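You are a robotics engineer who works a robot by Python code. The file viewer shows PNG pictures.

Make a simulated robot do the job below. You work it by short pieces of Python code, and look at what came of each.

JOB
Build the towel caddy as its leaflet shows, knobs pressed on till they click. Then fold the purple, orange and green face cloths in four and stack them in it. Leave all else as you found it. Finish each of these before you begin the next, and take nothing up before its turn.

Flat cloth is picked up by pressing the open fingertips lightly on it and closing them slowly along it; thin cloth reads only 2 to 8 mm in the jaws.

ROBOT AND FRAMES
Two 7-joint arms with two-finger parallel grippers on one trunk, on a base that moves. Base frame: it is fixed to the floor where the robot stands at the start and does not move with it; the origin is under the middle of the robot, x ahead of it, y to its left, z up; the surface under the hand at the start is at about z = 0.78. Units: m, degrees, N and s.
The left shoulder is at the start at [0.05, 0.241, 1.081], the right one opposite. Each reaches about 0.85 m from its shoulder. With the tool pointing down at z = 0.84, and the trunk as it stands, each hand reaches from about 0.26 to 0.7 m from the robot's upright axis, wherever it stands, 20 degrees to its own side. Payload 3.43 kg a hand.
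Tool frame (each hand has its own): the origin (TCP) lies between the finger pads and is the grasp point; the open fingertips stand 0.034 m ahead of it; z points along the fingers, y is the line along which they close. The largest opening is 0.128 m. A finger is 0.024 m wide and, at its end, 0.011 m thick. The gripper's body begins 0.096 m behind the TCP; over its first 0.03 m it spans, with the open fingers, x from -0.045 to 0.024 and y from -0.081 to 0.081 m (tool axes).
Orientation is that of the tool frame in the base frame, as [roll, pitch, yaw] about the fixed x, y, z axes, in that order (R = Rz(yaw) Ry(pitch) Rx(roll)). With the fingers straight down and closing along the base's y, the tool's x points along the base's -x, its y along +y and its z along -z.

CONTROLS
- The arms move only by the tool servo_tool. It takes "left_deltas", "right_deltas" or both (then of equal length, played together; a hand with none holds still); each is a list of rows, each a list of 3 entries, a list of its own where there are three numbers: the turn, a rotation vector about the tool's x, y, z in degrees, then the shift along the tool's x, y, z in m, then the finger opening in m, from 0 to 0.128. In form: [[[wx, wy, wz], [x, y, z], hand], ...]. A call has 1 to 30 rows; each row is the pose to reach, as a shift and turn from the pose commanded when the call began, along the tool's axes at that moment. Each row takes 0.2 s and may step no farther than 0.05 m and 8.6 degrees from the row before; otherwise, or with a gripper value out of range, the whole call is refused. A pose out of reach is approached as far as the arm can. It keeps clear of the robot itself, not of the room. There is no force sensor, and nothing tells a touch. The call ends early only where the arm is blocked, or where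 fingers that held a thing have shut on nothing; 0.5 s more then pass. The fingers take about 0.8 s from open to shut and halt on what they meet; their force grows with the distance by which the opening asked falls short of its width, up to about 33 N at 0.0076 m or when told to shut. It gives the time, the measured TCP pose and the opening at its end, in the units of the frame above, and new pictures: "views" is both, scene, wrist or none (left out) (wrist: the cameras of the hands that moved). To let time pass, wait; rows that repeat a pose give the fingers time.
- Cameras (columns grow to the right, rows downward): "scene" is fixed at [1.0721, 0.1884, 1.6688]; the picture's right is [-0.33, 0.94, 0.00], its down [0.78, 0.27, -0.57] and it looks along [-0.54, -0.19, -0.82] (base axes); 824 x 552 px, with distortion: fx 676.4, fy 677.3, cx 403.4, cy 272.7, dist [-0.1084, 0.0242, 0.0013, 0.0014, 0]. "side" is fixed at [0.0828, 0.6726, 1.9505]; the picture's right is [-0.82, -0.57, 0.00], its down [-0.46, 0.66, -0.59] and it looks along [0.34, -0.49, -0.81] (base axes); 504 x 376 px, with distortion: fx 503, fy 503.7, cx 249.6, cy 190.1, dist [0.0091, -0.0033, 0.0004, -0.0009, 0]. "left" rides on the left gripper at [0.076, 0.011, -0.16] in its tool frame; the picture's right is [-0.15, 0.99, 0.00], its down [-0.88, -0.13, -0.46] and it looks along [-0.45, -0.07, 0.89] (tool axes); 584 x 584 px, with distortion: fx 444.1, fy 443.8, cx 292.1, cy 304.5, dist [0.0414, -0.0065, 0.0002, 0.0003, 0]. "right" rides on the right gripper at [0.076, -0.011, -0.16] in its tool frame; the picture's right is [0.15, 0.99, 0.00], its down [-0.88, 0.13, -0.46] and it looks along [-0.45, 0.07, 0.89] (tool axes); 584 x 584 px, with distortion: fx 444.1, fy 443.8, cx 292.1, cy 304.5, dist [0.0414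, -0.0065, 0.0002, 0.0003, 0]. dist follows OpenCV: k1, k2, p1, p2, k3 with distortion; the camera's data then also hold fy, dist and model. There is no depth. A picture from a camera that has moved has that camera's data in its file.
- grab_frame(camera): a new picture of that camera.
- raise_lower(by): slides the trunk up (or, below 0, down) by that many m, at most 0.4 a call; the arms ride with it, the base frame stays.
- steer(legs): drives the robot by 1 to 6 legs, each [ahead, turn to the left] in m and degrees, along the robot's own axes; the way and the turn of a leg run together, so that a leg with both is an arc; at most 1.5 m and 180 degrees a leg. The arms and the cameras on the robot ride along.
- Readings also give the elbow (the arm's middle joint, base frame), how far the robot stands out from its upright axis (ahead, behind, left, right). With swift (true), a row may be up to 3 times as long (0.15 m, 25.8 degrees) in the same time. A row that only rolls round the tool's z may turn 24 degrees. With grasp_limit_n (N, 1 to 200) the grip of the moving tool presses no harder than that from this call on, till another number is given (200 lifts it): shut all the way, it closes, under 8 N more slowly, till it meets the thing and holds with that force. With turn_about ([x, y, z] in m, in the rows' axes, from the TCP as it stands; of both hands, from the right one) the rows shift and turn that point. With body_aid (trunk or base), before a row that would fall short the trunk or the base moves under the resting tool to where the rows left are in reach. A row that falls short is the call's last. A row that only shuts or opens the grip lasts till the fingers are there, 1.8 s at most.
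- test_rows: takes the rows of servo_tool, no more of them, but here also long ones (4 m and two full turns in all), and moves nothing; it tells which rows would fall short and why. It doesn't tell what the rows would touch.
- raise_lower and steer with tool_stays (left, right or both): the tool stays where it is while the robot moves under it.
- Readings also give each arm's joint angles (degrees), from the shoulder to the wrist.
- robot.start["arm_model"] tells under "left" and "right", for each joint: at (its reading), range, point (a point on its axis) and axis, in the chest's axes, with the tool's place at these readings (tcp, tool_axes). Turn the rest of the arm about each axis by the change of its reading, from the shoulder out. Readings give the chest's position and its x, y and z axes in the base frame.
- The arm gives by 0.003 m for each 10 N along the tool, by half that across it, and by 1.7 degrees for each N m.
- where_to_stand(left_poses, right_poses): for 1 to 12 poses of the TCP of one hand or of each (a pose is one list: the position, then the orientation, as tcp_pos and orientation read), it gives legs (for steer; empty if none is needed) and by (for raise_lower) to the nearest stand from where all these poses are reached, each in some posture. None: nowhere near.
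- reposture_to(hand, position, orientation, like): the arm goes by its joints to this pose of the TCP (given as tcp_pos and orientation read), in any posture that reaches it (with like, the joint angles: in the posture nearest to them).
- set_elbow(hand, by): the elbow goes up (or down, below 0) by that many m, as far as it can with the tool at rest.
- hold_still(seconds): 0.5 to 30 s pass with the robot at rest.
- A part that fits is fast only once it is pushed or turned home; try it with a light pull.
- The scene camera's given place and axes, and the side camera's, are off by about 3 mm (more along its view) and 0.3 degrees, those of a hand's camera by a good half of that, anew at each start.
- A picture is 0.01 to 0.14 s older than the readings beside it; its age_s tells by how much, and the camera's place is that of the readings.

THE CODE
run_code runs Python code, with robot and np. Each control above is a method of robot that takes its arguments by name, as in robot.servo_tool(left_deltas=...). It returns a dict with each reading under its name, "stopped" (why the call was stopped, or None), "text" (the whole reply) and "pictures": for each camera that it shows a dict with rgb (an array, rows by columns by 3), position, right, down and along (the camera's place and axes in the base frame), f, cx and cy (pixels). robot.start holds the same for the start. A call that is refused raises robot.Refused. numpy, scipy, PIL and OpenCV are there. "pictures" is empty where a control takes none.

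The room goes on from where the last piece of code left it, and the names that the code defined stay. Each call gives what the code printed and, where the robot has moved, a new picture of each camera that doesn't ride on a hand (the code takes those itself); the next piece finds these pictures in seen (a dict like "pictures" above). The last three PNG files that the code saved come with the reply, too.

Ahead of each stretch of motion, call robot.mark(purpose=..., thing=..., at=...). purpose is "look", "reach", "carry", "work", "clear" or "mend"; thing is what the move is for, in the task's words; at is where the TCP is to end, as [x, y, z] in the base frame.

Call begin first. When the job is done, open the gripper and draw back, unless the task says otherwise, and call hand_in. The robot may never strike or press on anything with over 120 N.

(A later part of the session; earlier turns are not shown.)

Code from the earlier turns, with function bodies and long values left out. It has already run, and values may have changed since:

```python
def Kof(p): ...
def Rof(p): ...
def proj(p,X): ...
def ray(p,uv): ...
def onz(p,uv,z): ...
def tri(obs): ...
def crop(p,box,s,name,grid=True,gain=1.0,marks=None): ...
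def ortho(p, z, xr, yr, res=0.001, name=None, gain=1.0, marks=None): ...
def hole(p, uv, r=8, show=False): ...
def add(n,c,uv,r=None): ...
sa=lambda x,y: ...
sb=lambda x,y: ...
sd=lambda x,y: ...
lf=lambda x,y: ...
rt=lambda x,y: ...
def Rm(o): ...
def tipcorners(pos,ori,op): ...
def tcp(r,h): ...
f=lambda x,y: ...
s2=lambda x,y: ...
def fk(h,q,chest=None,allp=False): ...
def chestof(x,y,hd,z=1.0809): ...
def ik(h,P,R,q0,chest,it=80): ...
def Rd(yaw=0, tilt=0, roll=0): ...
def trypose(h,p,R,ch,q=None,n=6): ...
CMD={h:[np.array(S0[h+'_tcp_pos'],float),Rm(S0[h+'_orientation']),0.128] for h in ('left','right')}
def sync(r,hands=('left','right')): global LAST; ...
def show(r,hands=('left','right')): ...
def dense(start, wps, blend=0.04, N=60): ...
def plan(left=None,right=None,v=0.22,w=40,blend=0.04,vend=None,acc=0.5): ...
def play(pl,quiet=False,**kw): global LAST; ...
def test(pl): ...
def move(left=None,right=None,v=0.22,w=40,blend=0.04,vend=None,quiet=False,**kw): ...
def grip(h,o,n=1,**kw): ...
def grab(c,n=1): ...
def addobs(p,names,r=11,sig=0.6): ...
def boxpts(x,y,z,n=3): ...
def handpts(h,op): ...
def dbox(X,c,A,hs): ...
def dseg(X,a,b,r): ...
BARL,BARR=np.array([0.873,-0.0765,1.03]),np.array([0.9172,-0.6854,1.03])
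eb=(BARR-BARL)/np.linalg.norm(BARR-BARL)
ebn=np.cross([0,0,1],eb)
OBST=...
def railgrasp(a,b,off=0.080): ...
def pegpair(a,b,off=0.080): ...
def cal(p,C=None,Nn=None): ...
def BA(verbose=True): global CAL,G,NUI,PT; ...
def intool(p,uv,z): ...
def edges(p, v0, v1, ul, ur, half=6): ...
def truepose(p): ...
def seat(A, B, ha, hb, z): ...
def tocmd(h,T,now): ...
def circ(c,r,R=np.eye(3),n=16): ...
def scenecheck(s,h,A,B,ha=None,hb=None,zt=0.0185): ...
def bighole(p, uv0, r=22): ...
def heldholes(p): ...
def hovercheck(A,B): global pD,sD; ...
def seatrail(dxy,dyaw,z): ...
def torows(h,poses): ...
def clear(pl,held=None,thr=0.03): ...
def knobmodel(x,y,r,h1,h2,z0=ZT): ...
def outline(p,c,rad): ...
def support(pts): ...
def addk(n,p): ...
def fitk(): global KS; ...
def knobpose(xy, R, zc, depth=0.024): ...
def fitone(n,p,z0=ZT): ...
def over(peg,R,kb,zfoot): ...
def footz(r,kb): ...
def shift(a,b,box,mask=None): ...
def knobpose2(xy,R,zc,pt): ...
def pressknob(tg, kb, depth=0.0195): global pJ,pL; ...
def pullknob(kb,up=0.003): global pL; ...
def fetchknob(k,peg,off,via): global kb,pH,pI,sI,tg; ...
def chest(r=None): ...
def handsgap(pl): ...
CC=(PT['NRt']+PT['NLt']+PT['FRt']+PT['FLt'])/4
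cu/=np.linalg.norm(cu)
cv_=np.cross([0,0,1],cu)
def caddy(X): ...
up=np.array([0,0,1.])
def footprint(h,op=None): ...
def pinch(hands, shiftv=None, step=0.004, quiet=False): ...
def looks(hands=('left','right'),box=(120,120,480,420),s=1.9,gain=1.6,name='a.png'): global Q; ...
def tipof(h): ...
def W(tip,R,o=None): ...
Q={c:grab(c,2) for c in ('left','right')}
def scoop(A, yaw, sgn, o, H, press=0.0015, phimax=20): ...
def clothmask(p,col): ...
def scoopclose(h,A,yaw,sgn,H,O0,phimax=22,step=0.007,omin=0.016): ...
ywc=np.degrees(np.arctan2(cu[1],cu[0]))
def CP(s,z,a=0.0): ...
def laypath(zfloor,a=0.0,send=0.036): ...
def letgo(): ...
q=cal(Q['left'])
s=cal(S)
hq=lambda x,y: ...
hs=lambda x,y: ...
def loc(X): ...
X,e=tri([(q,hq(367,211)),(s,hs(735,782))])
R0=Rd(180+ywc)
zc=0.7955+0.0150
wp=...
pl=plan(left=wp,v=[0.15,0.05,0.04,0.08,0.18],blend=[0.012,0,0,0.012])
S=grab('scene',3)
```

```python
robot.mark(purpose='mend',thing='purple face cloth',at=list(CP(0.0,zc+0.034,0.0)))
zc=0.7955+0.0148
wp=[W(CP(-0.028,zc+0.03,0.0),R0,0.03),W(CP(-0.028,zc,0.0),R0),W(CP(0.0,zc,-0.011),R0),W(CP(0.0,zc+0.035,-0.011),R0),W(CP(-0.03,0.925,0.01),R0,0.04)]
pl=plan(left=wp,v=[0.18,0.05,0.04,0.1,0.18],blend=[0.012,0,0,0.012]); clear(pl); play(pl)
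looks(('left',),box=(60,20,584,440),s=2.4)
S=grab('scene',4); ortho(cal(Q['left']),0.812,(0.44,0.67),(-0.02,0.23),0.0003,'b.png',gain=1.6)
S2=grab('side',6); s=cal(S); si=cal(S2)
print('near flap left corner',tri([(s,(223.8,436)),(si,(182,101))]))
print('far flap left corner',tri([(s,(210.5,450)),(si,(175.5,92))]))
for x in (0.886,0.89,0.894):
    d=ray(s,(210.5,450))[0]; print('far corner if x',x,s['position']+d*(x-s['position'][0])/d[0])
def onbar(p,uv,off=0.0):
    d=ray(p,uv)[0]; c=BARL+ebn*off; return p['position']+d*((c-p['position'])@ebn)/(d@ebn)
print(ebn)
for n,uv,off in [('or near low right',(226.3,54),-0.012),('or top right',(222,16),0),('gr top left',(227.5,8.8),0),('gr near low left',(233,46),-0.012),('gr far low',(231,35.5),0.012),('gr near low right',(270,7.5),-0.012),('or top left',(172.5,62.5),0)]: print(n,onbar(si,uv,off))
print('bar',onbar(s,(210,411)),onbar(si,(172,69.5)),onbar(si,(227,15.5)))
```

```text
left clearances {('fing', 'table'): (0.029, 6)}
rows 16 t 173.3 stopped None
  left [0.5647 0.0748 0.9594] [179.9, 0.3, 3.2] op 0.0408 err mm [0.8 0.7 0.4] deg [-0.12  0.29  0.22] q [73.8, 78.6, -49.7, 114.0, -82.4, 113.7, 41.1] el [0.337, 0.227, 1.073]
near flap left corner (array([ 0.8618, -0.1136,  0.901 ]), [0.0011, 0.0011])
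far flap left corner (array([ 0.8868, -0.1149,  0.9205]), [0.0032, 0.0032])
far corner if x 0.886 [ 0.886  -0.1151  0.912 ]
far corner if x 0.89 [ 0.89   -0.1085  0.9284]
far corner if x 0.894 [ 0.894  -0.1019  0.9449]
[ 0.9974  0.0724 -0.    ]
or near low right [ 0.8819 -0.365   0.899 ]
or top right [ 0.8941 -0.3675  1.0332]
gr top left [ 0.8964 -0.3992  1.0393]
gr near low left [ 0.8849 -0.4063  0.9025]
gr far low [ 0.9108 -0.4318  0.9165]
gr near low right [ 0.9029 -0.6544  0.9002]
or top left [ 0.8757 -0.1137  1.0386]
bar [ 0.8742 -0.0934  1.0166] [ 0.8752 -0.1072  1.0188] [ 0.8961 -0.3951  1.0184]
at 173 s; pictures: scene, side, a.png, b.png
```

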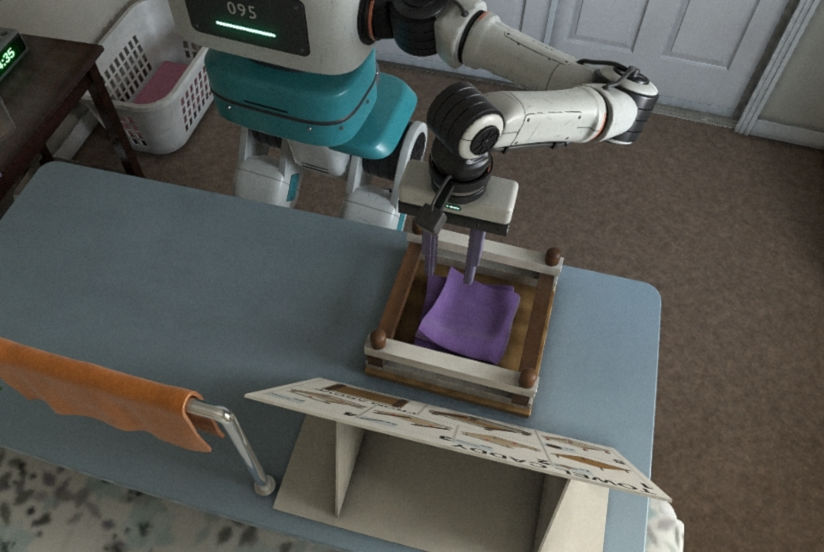

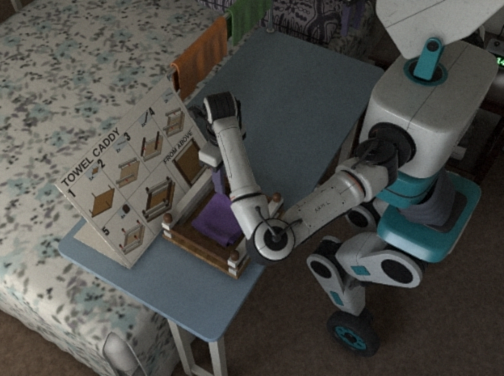

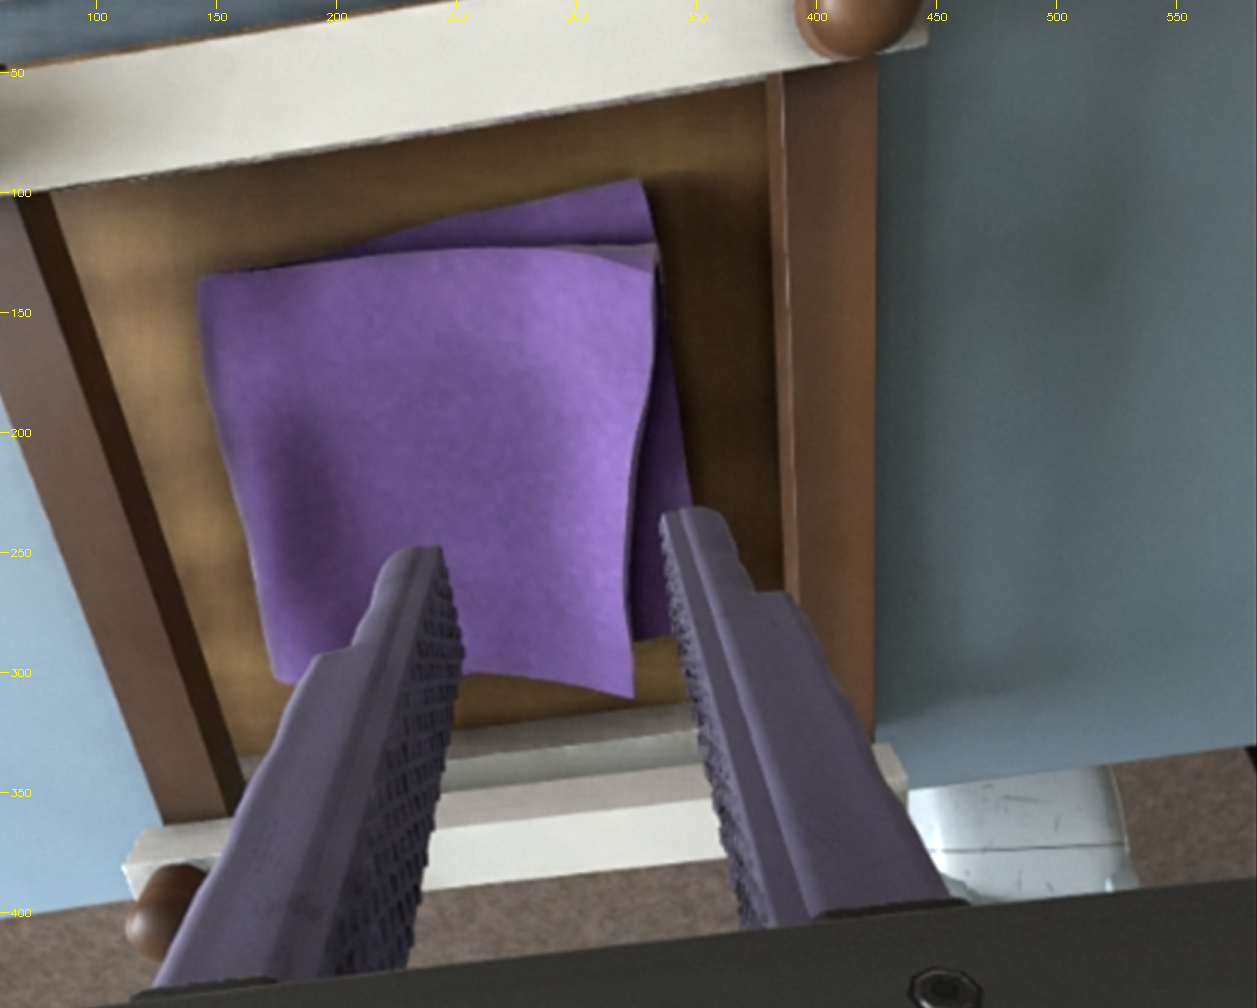

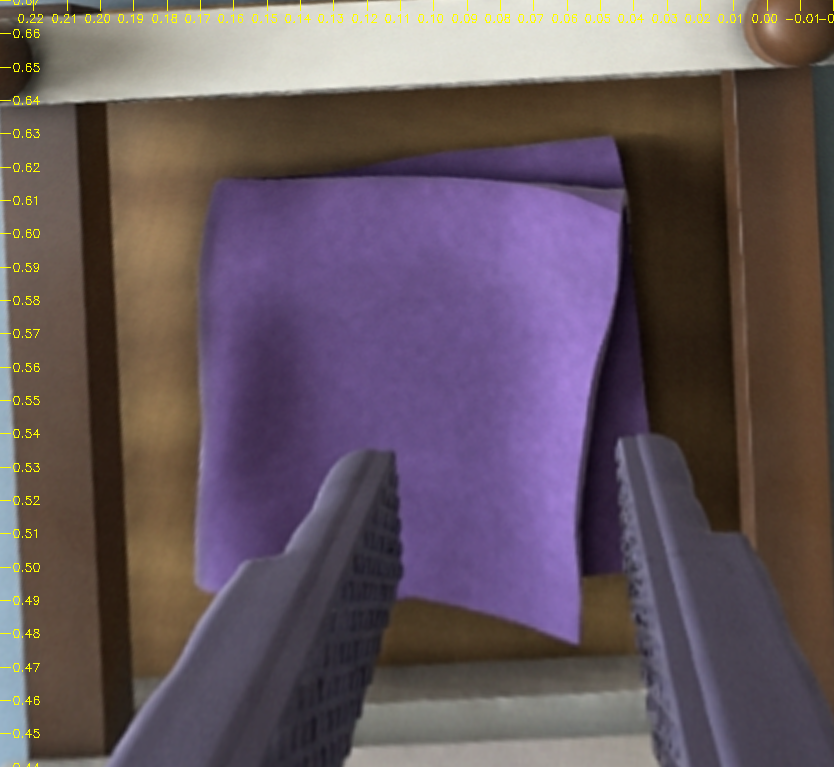

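```python
ywb=np.degrees(np.arctan2(ebn[1],ebn[0])); ZB=1.020
def barpt(y): t=(y-BARL[1])/eb[1]; P=BARL+eb*t; return np.r_[P[:2],ZB]
RB=Rd(90+ywb,0,-45); ax=RB[:,2]; print(ywb,ax)
bL,bR=barpt(-0.145),barpt(-0.336)
tl=tipof('left'); tr=tipof('right')
L=[W((0.62,-0.04,1.0),Rd(152,0,-12)),W((0.72,-0.135,1.085),Rd(112,0,-35),0.05),W(bL-ax*0.05,RB,0.048)]
Rr=[W((0.66,-0.56,1.0),Rd(140,0,-12)),W((0.75,-0.39,1.085),Rd(108,0,-35),0.05),W(bR-ax*0.05,RB,0.048)]
pl=plan(left=L,right=Rr,v=0.22,w=42,blend=0.08); print(clear(pl,thr=0.05)); handsgap(pl); r=test(pl)
print(clear({'left':[W(bL+ax*0.004,RB,0.048)]*1},thr=0.06))
```

```text
4.151813676248889 [ 0.7053  0.0512 -0.7071]
left clearances {('fing', 'cloths'): (0.027, 13), ('fing', 'posts'): (0.038, 13)}
right clearances {('fing', 'cloths'): (0.027, 13), ('fing', 'posts'): (0.038, 13)}
0.027
gap between hands (0.032, 13)
rows 14 every row is in reach
left clearances {('fing', 'leaf'): (0.021, 0), ('fing', 'cloths'): (0.0, 0), ('fing', 'posts'): (0.009, 0)}
0.0
at 173 s; pictures: scene, side
```

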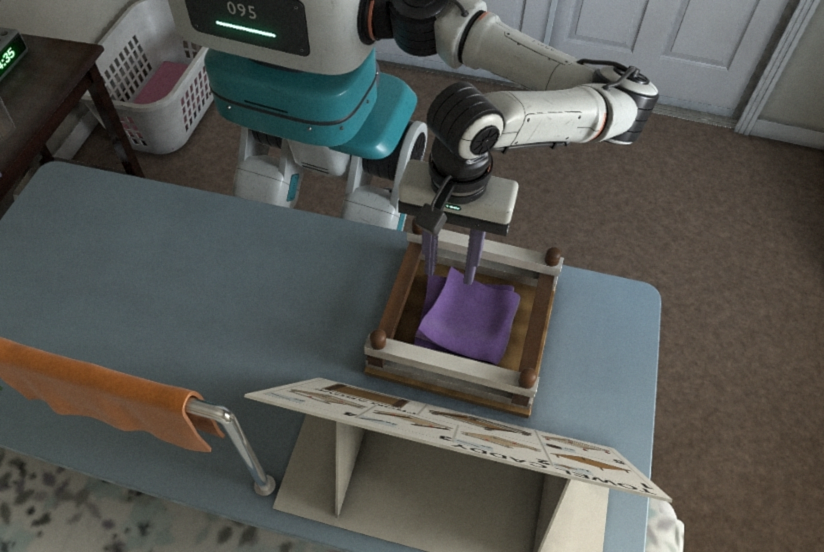

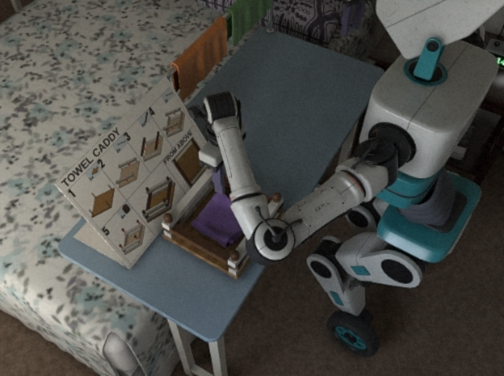

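```python
import inspect
print(CMD)
print(type(pl))
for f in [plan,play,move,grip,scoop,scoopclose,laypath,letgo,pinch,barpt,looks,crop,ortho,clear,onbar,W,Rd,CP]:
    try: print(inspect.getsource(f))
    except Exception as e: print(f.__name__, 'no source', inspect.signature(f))
S=grab('scene',1) if True else None
from PIL import Image
Image.fromarray(S['rgb']).save('s.png')
```

```text
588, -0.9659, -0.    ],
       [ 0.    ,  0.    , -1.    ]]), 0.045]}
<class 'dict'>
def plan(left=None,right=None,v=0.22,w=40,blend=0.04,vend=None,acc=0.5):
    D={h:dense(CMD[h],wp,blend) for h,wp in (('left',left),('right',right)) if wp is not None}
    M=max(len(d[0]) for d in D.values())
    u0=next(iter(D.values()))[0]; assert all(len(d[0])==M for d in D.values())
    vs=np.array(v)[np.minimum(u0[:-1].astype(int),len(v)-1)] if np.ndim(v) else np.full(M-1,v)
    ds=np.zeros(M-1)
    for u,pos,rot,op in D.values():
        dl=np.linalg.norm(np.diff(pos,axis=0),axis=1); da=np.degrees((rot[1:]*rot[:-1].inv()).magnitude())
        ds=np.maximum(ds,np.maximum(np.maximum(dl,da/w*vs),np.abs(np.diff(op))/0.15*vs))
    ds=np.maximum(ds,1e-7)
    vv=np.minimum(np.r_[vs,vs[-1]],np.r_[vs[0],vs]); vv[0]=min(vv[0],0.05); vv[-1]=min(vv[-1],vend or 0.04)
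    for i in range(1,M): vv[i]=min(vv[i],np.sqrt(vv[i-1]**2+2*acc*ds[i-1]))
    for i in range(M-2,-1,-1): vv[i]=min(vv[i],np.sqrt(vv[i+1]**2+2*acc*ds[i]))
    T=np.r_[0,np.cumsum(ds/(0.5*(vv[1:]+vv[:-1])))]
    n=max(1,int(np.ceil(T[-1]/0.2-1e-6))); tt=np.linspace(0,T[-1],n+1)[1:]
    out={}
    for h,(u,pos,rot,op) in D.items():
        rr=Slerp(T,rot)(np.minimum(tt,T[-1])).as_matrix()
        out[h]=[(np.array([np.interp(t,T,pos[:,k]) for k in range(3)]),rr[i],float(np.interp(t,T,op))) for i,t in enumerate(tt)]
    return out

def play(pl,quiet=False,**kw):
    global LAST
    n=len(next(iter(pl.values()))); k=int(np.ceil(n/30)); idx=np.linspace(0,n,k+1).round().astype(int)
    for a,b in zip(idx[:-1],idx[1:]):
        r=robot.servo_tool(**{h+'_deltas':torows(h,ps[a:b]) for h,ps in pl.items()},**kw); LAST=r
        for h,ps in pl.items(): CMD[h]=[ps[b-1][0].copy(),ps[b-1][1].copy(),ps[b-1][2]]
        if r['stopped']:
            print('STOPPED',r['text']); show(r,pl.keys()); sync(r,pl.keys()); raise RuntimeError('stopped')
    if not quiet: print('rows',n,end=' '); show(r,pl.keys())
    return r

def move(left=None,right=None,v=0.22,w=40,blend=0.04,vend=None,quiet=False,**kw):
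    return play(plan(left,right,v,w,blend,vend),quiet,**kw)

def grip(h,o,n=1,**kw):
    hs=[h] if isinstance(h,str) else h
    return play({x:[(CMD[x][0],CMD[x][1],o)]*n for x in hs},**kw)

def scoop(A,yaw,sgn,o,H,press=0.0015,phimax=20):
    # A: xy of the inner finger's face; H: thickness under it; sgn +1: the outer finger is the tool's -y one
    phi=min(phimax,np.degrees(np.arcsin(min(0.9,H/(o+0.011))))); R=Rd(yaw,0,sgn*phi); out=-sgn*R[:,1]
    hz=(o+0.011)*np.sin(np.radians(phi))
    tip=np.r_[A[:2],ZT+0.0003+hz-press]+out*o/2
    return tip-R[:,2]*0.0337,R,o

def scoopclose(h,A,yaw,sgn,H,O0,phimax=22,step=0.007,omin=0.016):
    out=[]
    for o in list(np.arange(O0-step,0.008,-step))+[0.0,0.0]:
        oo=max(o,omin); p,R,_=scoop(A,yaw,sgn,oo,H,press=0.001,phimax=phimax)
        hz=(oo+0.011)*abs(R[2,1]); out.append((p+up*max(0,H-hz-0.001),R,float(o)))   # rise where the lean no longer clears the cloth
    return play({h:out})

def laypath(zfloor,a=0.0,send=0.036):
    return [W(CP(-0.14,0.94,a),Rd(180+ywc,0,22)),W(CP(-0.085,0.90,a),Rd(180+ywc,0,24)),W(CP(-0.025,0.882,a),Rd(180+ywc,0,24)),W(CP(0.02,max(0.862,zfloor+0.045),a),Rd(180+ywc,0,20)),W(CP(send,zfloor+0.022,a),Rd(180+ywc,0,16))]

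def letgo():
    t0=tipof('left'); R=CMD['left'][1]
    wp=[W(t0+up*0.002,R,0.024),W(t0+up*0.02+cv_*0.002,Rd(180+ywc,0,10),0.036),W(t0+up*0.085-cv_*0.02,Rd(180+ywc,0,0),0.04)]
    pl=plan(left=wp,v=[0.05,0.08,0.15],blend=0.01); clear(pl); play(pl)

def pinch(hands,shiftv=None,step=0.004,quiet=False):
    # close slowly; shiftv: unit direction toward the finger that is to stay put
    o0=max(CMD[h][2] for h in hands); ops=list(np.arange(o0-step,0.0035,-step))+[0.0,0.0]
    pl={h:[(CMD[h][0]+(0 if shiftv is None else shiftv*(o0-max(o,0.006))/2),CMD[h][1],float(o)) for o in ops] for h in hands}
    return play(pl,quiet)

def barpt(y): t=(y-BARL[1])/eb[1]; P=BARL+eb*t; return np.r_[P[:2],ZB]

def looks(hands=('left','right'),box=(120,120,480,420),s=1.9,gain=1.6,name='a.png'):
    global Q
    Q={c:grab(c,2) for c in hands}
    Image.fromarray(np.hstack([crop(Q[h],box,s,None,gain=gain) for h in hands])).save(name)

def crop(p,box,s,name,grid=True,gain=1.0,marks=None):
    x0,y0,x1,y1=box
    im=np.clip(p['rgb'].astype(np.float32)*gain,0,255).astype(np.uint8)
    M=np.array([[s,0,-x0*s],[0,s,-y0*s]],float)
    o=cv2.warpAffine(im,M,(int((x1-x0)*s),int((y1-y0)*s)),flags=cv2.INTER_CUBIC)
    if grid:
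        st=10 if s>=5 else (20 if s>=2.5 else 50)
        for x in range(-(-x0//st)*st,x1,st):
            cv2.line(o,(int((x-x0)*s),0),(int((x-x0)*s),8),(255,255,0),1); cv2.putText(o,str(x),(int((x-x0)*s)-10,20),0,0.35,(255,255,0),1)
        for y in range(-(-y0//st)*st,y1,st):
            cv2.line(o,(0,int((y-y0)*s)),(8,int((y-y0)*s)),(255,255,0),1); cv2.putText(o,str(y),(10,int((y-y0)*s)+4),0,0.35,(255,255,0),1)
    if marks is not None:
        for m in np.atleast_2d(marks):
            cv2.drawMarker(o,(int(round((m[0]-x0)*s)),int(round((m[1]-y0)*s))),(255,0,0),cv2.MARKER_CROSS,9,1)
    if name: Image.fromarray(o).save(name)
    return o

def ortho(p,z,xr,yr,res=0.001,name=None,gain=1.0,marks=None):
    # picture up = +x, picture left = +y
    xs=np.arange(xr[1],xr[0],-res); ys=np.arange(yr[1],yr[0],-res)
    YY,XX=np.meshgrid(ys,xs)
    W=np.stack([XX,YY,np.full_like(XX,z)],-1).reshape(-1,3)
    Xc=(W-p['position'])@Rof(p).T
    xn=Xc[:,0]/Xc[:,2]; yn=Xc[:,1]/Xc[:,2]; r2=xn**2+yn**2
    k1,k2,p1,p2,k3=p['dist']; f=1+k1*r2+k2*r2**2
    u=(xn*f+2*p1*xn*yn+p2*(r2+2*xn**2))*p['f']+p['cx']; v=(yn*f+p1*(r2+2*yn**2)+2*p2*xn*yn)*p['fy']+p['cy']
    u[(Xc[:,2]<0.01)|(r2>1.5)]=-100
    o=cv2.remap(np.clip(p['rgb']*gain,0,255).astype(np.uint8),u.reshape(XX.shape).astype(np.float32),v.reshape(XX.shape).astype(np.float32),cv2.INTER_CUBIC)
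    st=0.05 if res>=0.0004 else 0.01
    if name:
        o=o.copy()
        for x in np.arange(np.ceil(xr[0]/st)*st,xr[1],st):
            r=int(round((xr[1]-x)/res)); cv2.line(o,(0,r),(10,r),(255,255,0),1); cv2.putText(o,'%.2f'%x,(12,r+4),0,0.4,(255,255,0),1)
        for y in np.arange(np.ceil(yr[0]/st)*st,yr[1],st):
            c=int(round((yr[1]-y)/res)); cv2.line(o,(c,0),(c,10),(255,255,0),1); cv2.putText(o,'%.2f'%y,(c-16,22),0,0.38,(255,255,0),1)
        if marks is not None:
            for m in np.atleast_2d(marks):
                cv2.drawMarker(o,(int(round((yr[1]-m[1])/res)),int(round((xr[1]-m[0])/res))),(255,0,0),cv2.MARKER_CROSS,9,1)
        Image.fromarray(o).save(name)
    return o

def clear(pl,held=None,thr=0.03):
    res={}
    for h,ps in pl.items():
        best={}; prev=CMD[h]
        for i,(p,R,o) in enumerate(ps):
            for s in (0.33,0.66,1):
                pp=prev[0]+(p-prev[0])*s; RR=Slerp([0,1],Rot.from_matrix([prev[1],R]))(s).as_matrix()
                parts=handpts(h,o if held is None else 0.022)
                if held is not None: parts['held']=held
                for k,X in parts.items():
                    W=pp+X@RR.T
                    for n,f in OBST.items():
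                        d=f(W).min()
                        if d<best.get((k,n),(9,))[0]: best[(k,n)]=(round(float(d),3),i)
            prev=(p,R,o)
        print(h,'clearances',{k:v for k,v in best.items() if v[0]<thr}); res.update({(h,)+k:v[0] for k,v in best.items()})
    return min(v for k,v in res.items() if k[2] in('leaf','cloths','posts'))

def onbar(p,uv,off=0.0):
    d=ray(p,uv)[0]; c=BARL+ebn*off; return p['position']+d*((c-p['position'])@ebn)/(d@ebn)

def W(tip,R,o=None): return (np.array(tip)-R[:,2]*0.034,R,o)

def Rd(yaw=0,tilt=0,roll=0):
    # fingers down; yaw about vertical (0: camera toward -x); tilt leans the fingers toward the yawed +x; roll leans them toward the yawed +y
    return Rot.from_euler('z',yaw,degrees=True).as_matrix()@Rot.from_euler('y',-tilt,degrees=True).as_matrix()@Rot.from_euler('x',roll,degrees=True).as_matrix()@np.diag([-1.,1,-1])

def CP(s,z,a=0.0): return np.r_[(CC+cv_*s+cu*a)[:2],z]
at 173 s; pictures: s.png
```

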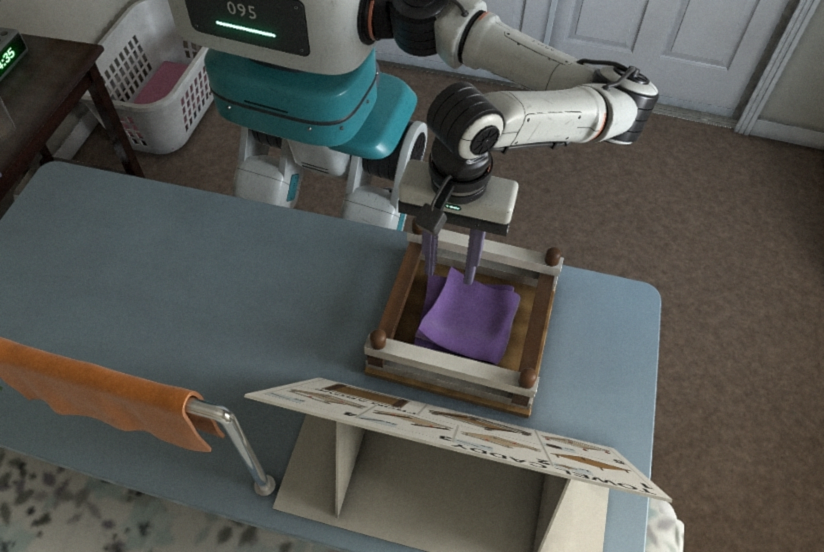

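```python
for h in pl: print(h,len(pl[h]),pl[h][0][0],pl[h][-1][0],pl[h][-1][2], CMD[h][0])
print(bL,bR,RB,ax,ZB,ywb,BARL,BARR)
Sd=grab('side',2)
crop(Sd,(0,0,504,376),2,'side.png',gain=1.2)
print(OBST.keys())
```

```text
left 14 [0.5697 0.0609 0.9672] [ 0.8187 -0.1493  1.0794] 0.048 [0.5639 0.0741 0.959 ]
right 14 [ 0.6122 -0.6697  0.9534] [ 0.8326 -0.3403  1.0794] 0.048 [ 0.6068 -0.6826  0.9435]
[ 0.878 -0.145  1.02 ] [ 0.8918 -0.336   1.02  ] [[ 0.0724 -0.7053  0.7053]
 [-0.9974 -0.0512  0.0512]
 [ 0.     -0.7071 -0.7071]] [ 0.7053  0.0512 -0.7071] 1.02 4.151813676248889 [ 0.873  -0.0765  1.03  ] [ 0.9172 -0.6854  1.03  ]
dict_keys(['leaf', 'cloths', 'posts', 'table', 'caddy'])
at 173 s; pictures: side.png
```

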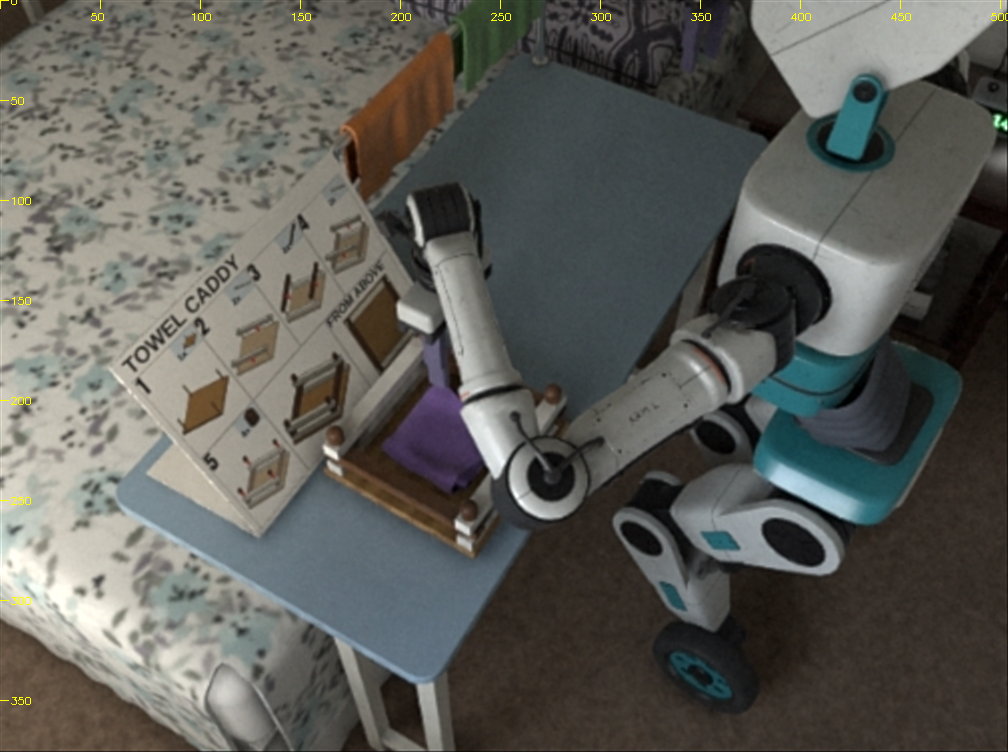

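```python
robot.mark(purpose='reach',thing='orange face cloth',at=[float(v) for v in (bL+bR)/2-ax*0.03])
play(pl)
looks(box=(0,0,584,584),s=1.2,gain=1.3)
for h,b in (('left',bL),('right',bR)):
    print(h,'bar pt px',proj(Q[h],b), 'tips',tipof(h))
```

```text
rows 14 t 176.6 stopped None
  left [ 0.8194 -0.1492  1.08  ] [-135.2, 0.1, -85.9] op 0.0489 err mm [0.7 0.1 0.6] deg [ 0.09  0.21 -0.05] q [120.1, 35.4, -100.9, 93.7, -105.8, 75.7, -23.6] el [0.485, 0.085, 1.21]
  right [ 0.8323 -0.34    1.0796] [-134.8, -0.2, -85.8] op 0.0483 err mm [-0.3  0.3  0.2] deg [-0.18 -0.21  0.05] q [123.0, 10.2, -107.8, 76.1, -95.7, 64.2, 154.0] el [0.493, -0.598, 1.244]
left bar pt px [[293.4467 230.1327]] tips [ 0.8427 -0.1476  1.0554]
right bar pt px [[293.2423 229.6027]] tips [ 0.8566 -0.3386  1.0554]
at 177 s; pictures: scene, side, a.png
```

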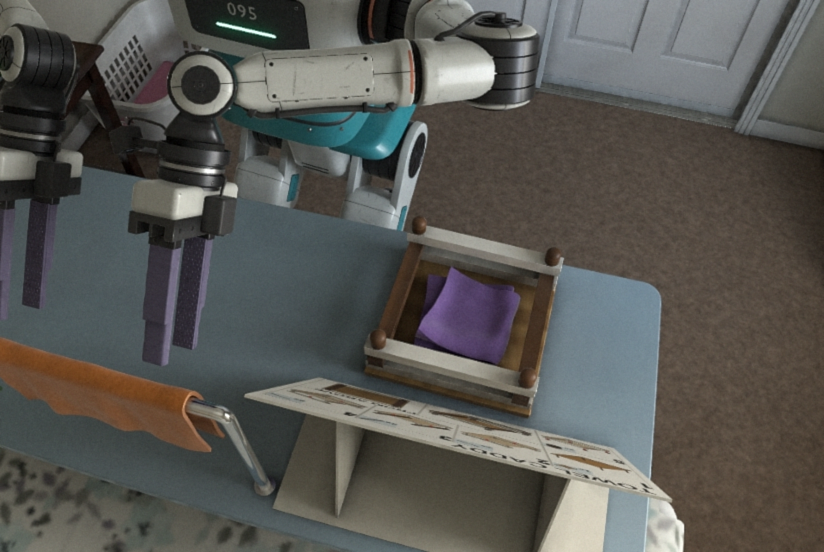

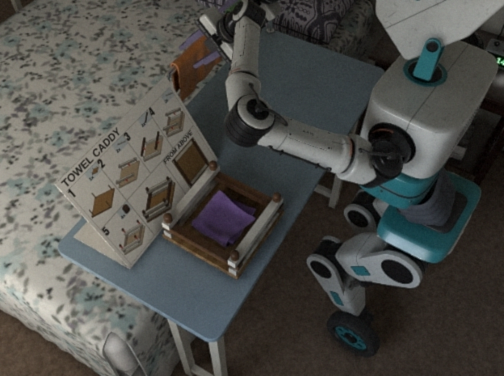

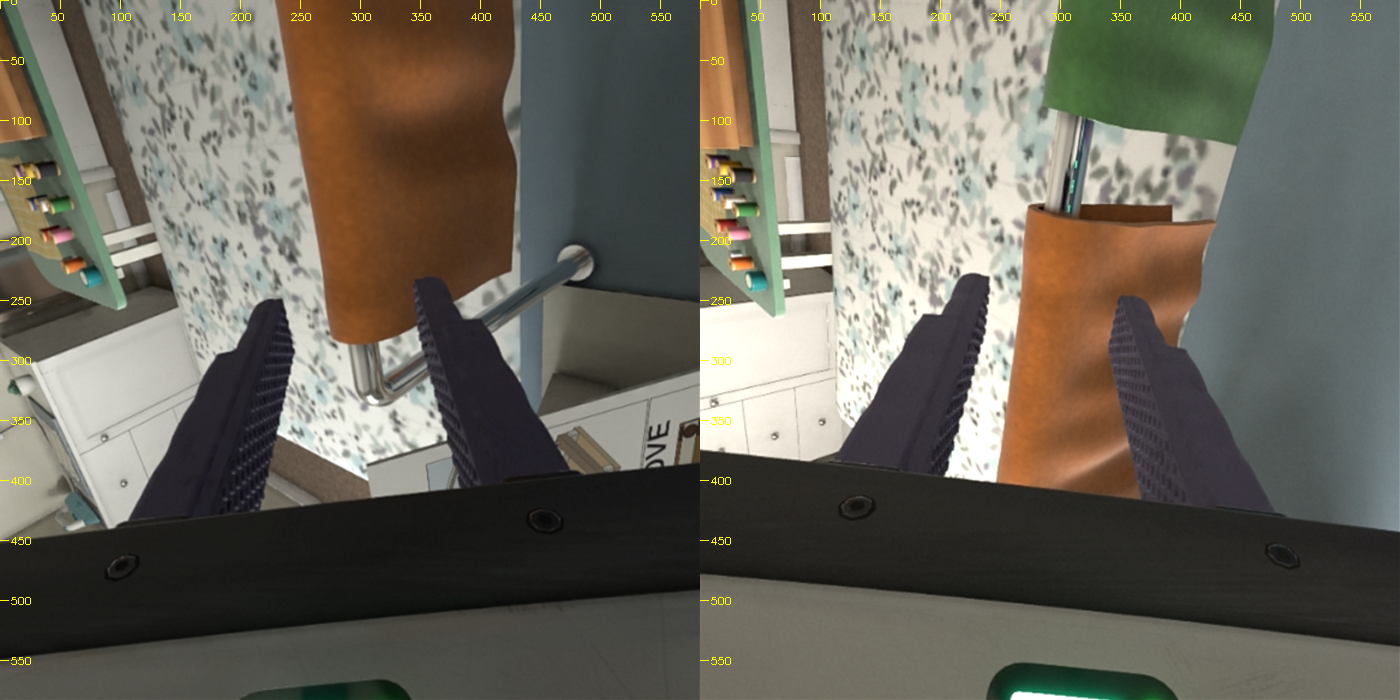

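```python
ims=[]
for h,ys in (('left',np.arange(-0.08,-0.16,-0.01)),('right',np.arange(-0.33,-0.42,-0.01))):
    pts=np.array([barpt(y) for y in ys]); m=proj(Q[h],pts)
    print(h,np.c_[ys,m])
    ims.append(crop(Q[h],(240,200,400,360) if h=='left' else (240,70,400,230),4.4,None,gain=1.3,marks=m))
Image.fromarray(np.hstack(ims)).save('a.png')
```

```text
left [[ -0.08   308.5979 328.5504]
 [ -0.09   306.4741 314.7801]
 [ -0.1    304.2815 300.5549]
 [ -0.11   302.016  285.8479]
 [ -0.12   299.6733 270.6299]
 [ -0.13   297.2487 254.869 ]
 [ -0.14   294.737  238.5304]
 [ -0.15   292.1325 221.576 ]]
right [[ -0.33   291.6516 239.677 ]
 [ -0.34   294.3226 222.7603]
 [ -0.35   297.0955 205.1929]
 [ -0.36   299.9773 186.9295]
 [ -0.37   302.9758 167.9209]
 [ -0.38   306.0994 148.1126]
 [ -0.39   309.3576 127.445 ]
 [ -0.4    312.7605 105.8525]
 [ -0.41   316.3196  83.2627]]
at 177 s; pictures: a.png
```

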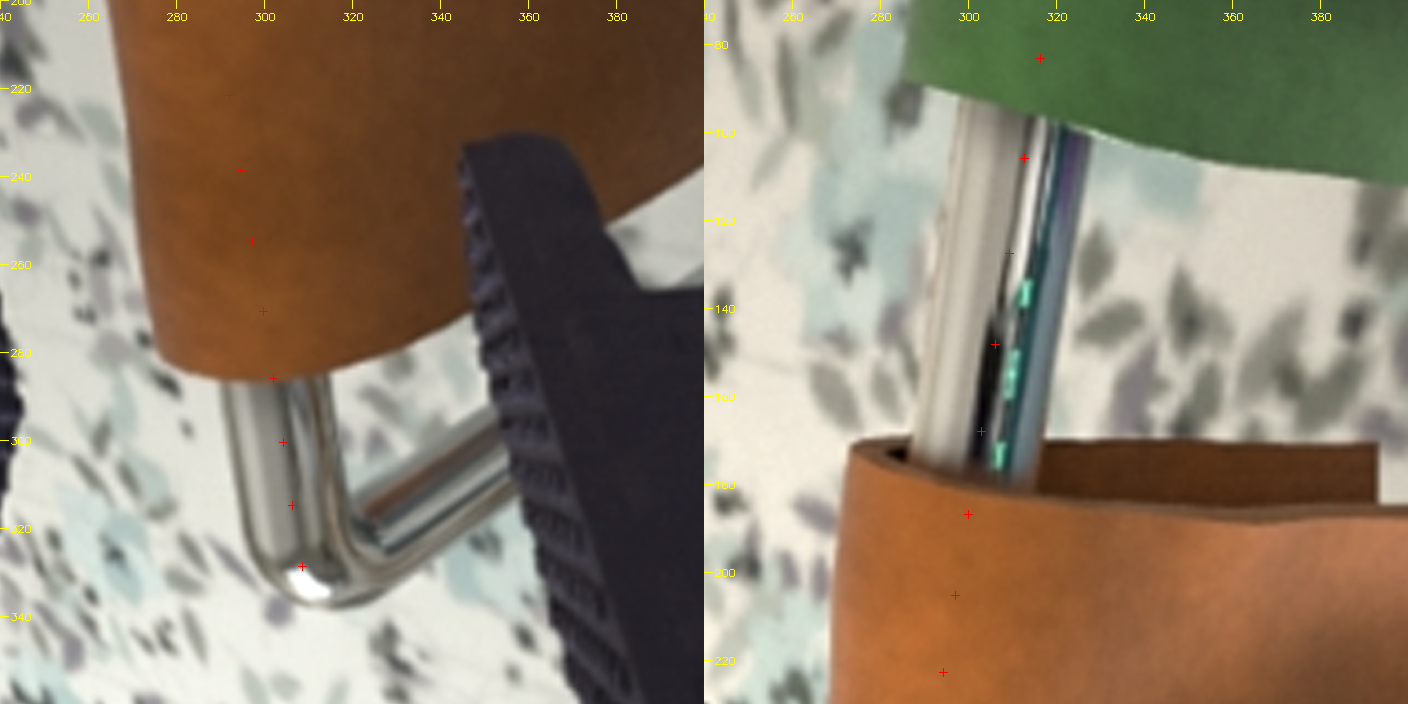

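```python
robot.mark(purpose='reach',thing='orange face cloth',at=[float(v) for v in (bL+bR)/2-ax*0.029])
off=RB[:,1]*(-0.000)
move(left=[W(bL+ax*0.005+off,RB,0.046)],right=[W(bR+ax*0.005+off,RB,0.046)],v=0.09)
grip(['left','right'],0.0,1,grasp_limit_n=8)
looks(box=(150,120,450,420),s=2.3,gain=1.5)
```

```text
rows 4 t 178.0 stopped None
  left [ 0.8581 -0.1466  1.0399] [-135.2, 0.1, -85.8] op 0.0459 err mm [ 0.6 -0.1 -0.6] deg [0.09 0.21 0.05] q [114.5, 33.1, -102.7, 87.4, -109.5, 70.2, -25.0] el [0.503, 0.074, 1.189]
  right [ 0.8713 -0.3371  1.0399] [-134.9, -0.2, -85.7] op 0.0453 err mm [-0.1  0.4 -0.6] deg [-0.19 -0.11  0.15] q [116.6, 6.7, -109.4, 67.6, -97.9, 59.9, 150.9] el [0.512, -0.58, 1.214]
rows 1 t 180.4 stopped None
  left [ 0.8582 -0.1464  1.0404] [-135.2, 0.1, -85.8] op 0.0219 err mm [ 0.7  0.1 -0.1] deg [0.09 0.21 0.05] q [114.6, 33.1, -102.6, 87.3, -109.5, 70.2, -25.0] el [0.503, 0.074, 1.189]
  right [ 0.8713 -0.3371  1.0405] [-135.0, -0.2, -85.8] op 0.0219 err mm [-0.1  0.4 -0. ] deg [-0.2  -0.01  0.05] q [116.7, 6.7, -109.3, 67.5, -97.8, 60.0, 150.8] el [0.512, -0.58, 1.214]
at 180 s; pictures: scene, side, a.png
```

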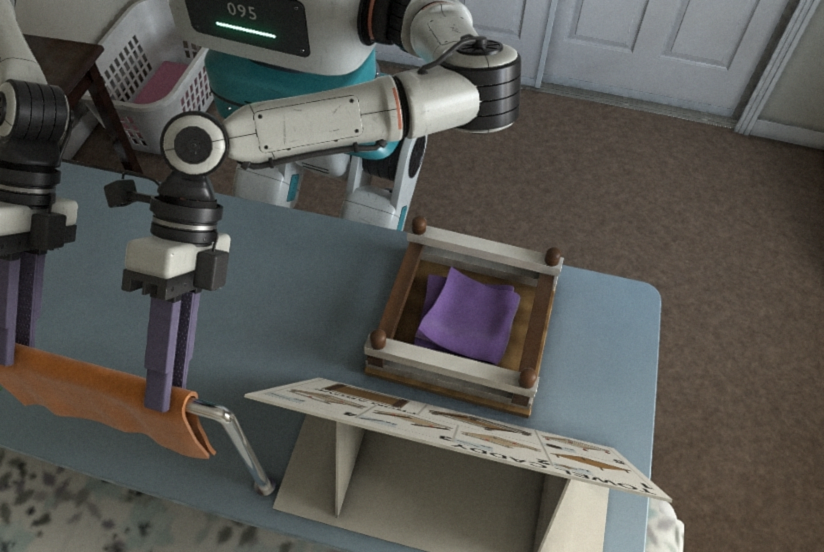

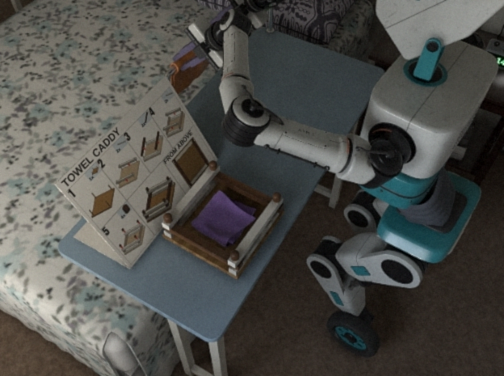

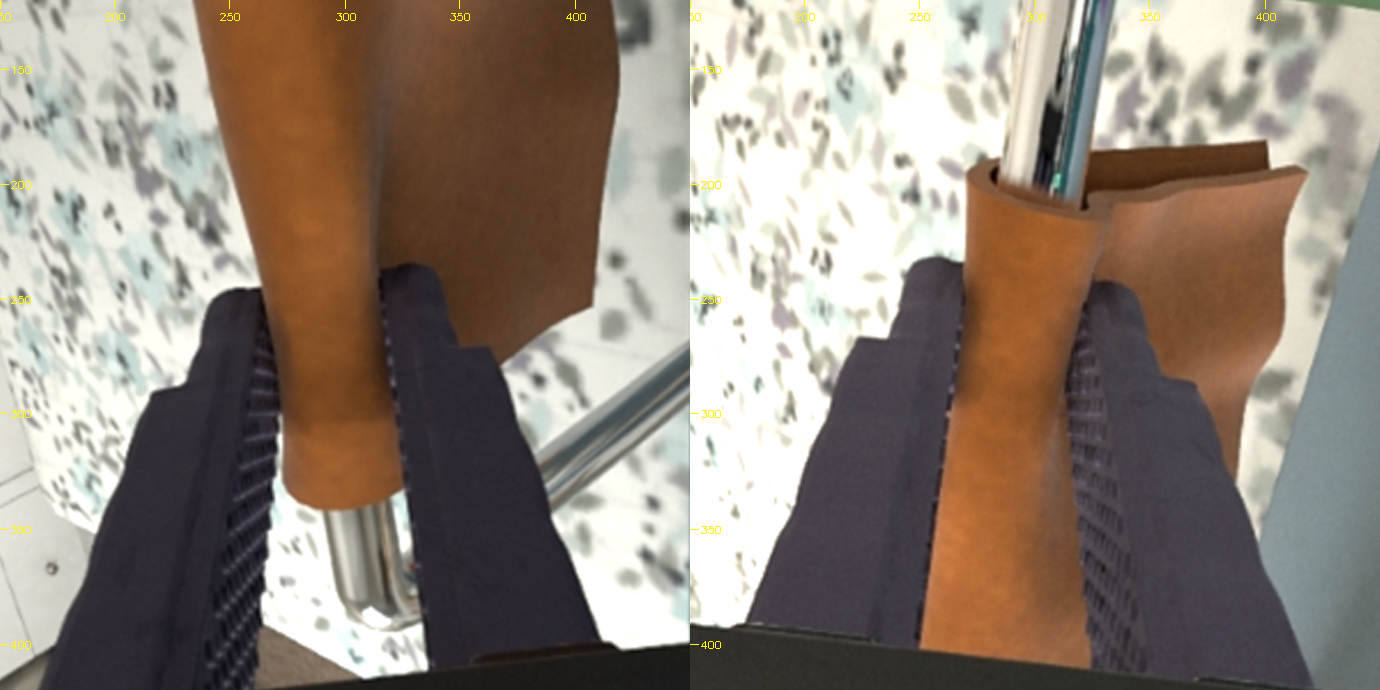

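```python
robot.mark(purpose='carry',thing='orange face cloth',at=[float(v) for v in (bL+bR)/2-ax*0.06])
rows={h:[(CMD[h][0]-ax*d,RB,0.0) for d in (0.003,0.0065,0.010,0.013,0.016,0.019,0.022,0.025,0.028)] for h in ('left','right')}
play(rows)
looks(box=(150,120,450,420),s=2.3,gain=1.5)
```

```text
rows 9 t 182.7 stopped None
  left [ 0.8387 -0.1478  1.0604] [-135.1, 0.0, -85.8] op 0.006 err mm [0.9 0.1 0.1] deg [-0.01  0.1   0.05] q [117.1, 34.5, -101.4, 90.9, -108.1, 73.2, -24.1] el [0.494, 0.08, 1.199]
  right [ 0.8515 -0.3387  1.06  ] [-134.9, -0.1, -85.7] op 0.0048 err mm [-0.1  0.2 -0.3] deg [-0.09 -0.11  0.15] q [119.7, 8.8, -108.2, 72.4, -97.3, 62.2, 152.6] el [0.503, -0.591, 1.229]
at 183 s; pictures: scene, side, a.png
```

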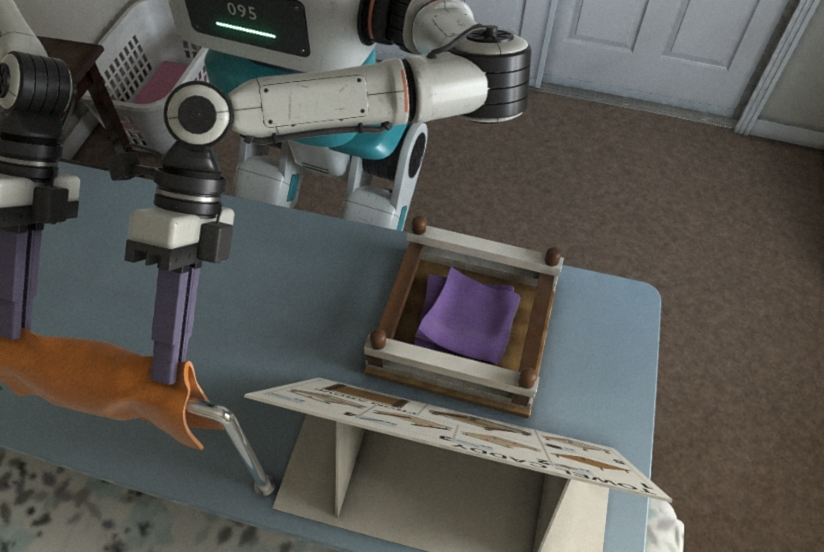

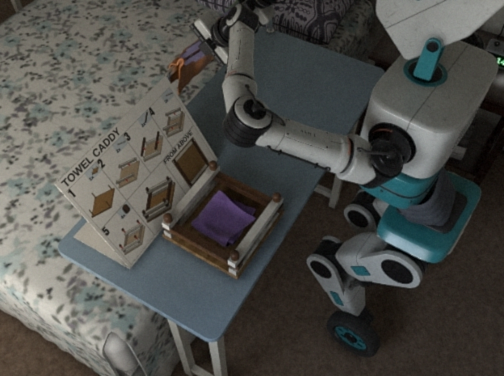

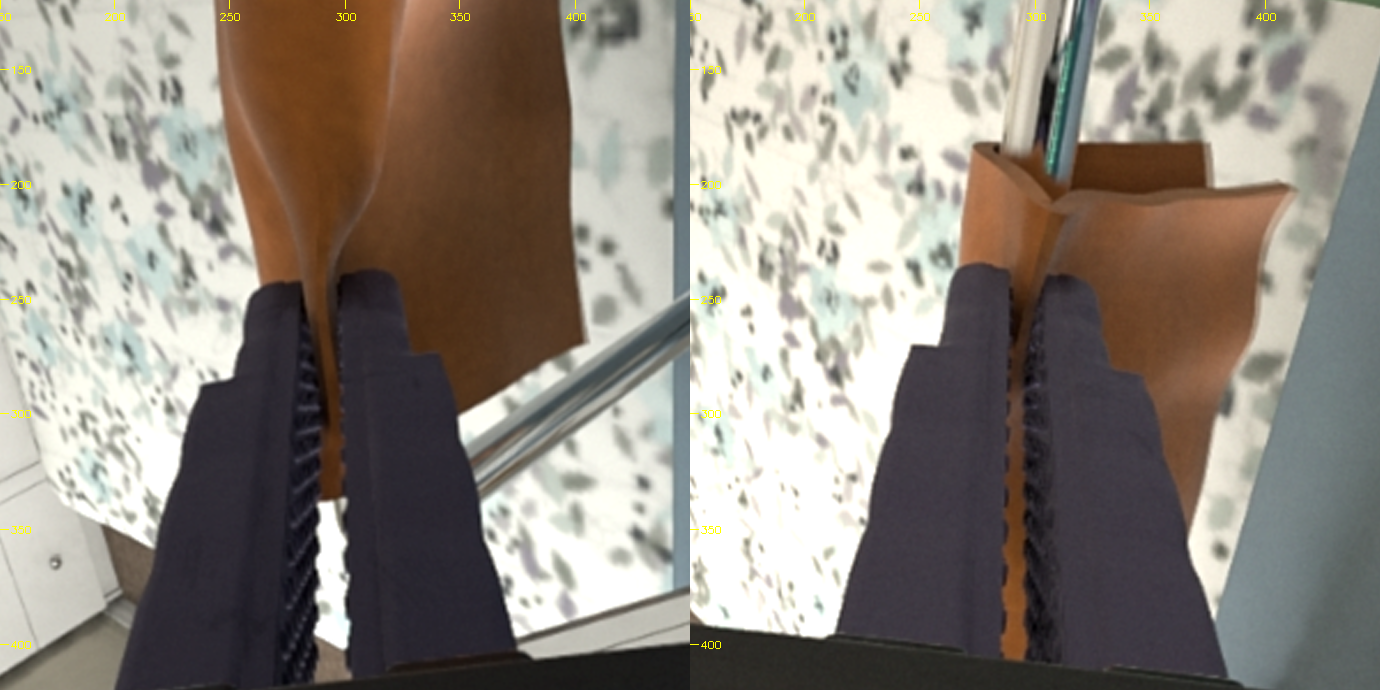

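```python
sep=bL-bR
def two(mid,roll,o=0.0,yaw=90+ywb,sepv=None):
    s=sep if sepv is None else sepv
    R=Rd(yaw,0,roll); mid=np.array(mid,float)
    return W(mid+s/2,R,o),W(mid-s/2,R,o)
def plan2(lst,**kw):
    ws=[two(*a) for a in lst]
    return plan(left=[w[0] for w in ws],right=[w[1] for w in ws],**kw)
print((tipof('left')+tipof('right'))/2)
pathA=[((0.81,-0.255,1.07),-45),((0.745,-0.29,1.03),-38),((0.705,-0.315,0.925),-30)]
pathB=[((0.645,-0.32,0.872),-30),((0.585,-0.323,0.825),-32),((0.550,-0.325,0.800),-35)]
pl=plan2(pathA+pathB,v=0.16); test(pl); clear(pl); handsgap(pl)
```

```text
[ 0.8687 -0.2417  1.0363]
rows 15 right hand would fall short: row 15 (row 15: joint 4, 7 at its end (1 is at the shoulder); short by 0.014 m and 1.0 degrees; the last pose is in reach with the trunk moved by 0.05 m; with body_aid the robot looks for a place from which the rows are in reach)
left clearances {('fing', 'cloths'): (0.0, 0), ('fing', 'posts'): (0.014, 0), ('fing', 'table'): (0.013, 14)}
right clearances {('fing', 'cloths'): (0.0, 0), ('fing', 'posts'): (0.014, 0), ('fing', 'table'): (0.013, 14)}
gap between hands (0.032, 0)
at 184 s; pictures: scene, side
```

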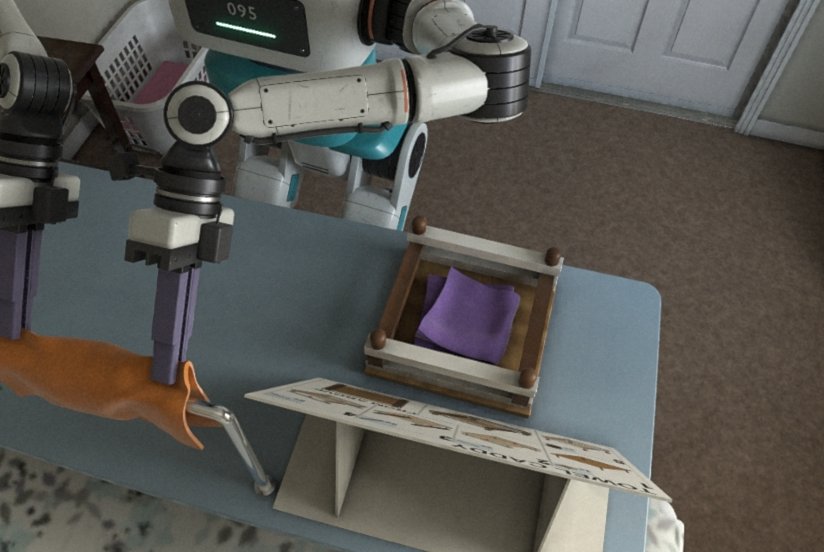

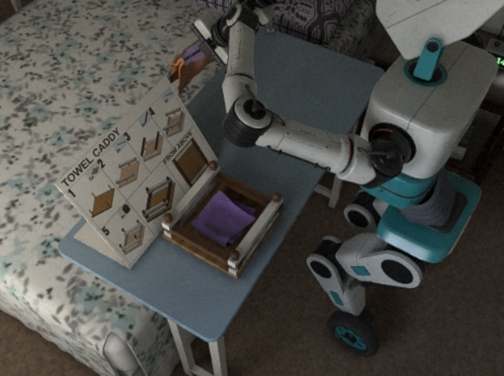

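```python
for dx,rl in ((0.04,-35),(0.04,-40),(0.05,-40),(0.03,-30)):
    pathA=[((0.815,-0.255,1.07),-45),((0.76,-0.285,1.035),-40),((0.705+dx,-0.305,0.925),-32)]
    pathB=[((0.645+dx,-0.31,0.872),-32),((0.585+dx,-0.313,0.825),(rl-32)/2),((0.550+dx,-0.315,0.798),rl)]
    pathC=[((0.525+dx,-0.317,0.812),rl+4,0.03),((0.515+dx,-0.317,0.87),-15,0.04)]
    pl=plan2(pathA+pathB+pathC,v=0.16); print(dx,rl); test(pl)
```

```text
0.04 -35
rows 18 right hand would fall short: row 17, 18 (row 17: joint 6, 7 at its end (1 is at the shoulder); short by 0.01 m and 2.0 degrees; another posture of the arm reaches the last pose; with body_aid the robot looks for a place from which the rows are in reach)
0.04 -40
rows 18 right hand would fall short: row 17, 18 (row 17: joint 6, 7 at its end (1 is at the shoulder); short by 0.024 m and 8.0 degrees; another posture of the arm reaches the last pose; with body_aid the robot looks for a place from which the rows are in reach)
0.05 -40
rows 18 every row is in reach
0.03 -30
rows 17 right hand would fall short: row 16, 17 (row 16: joint 6, 7 at its end (1 is at the shoulder); short by 0.028 m and 5.0 degrees; another posture of the arm reaches the last pose; with body_aid the robot looks for a place from which the rows are in reach)
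at 184 s; pictures: scene, side
```

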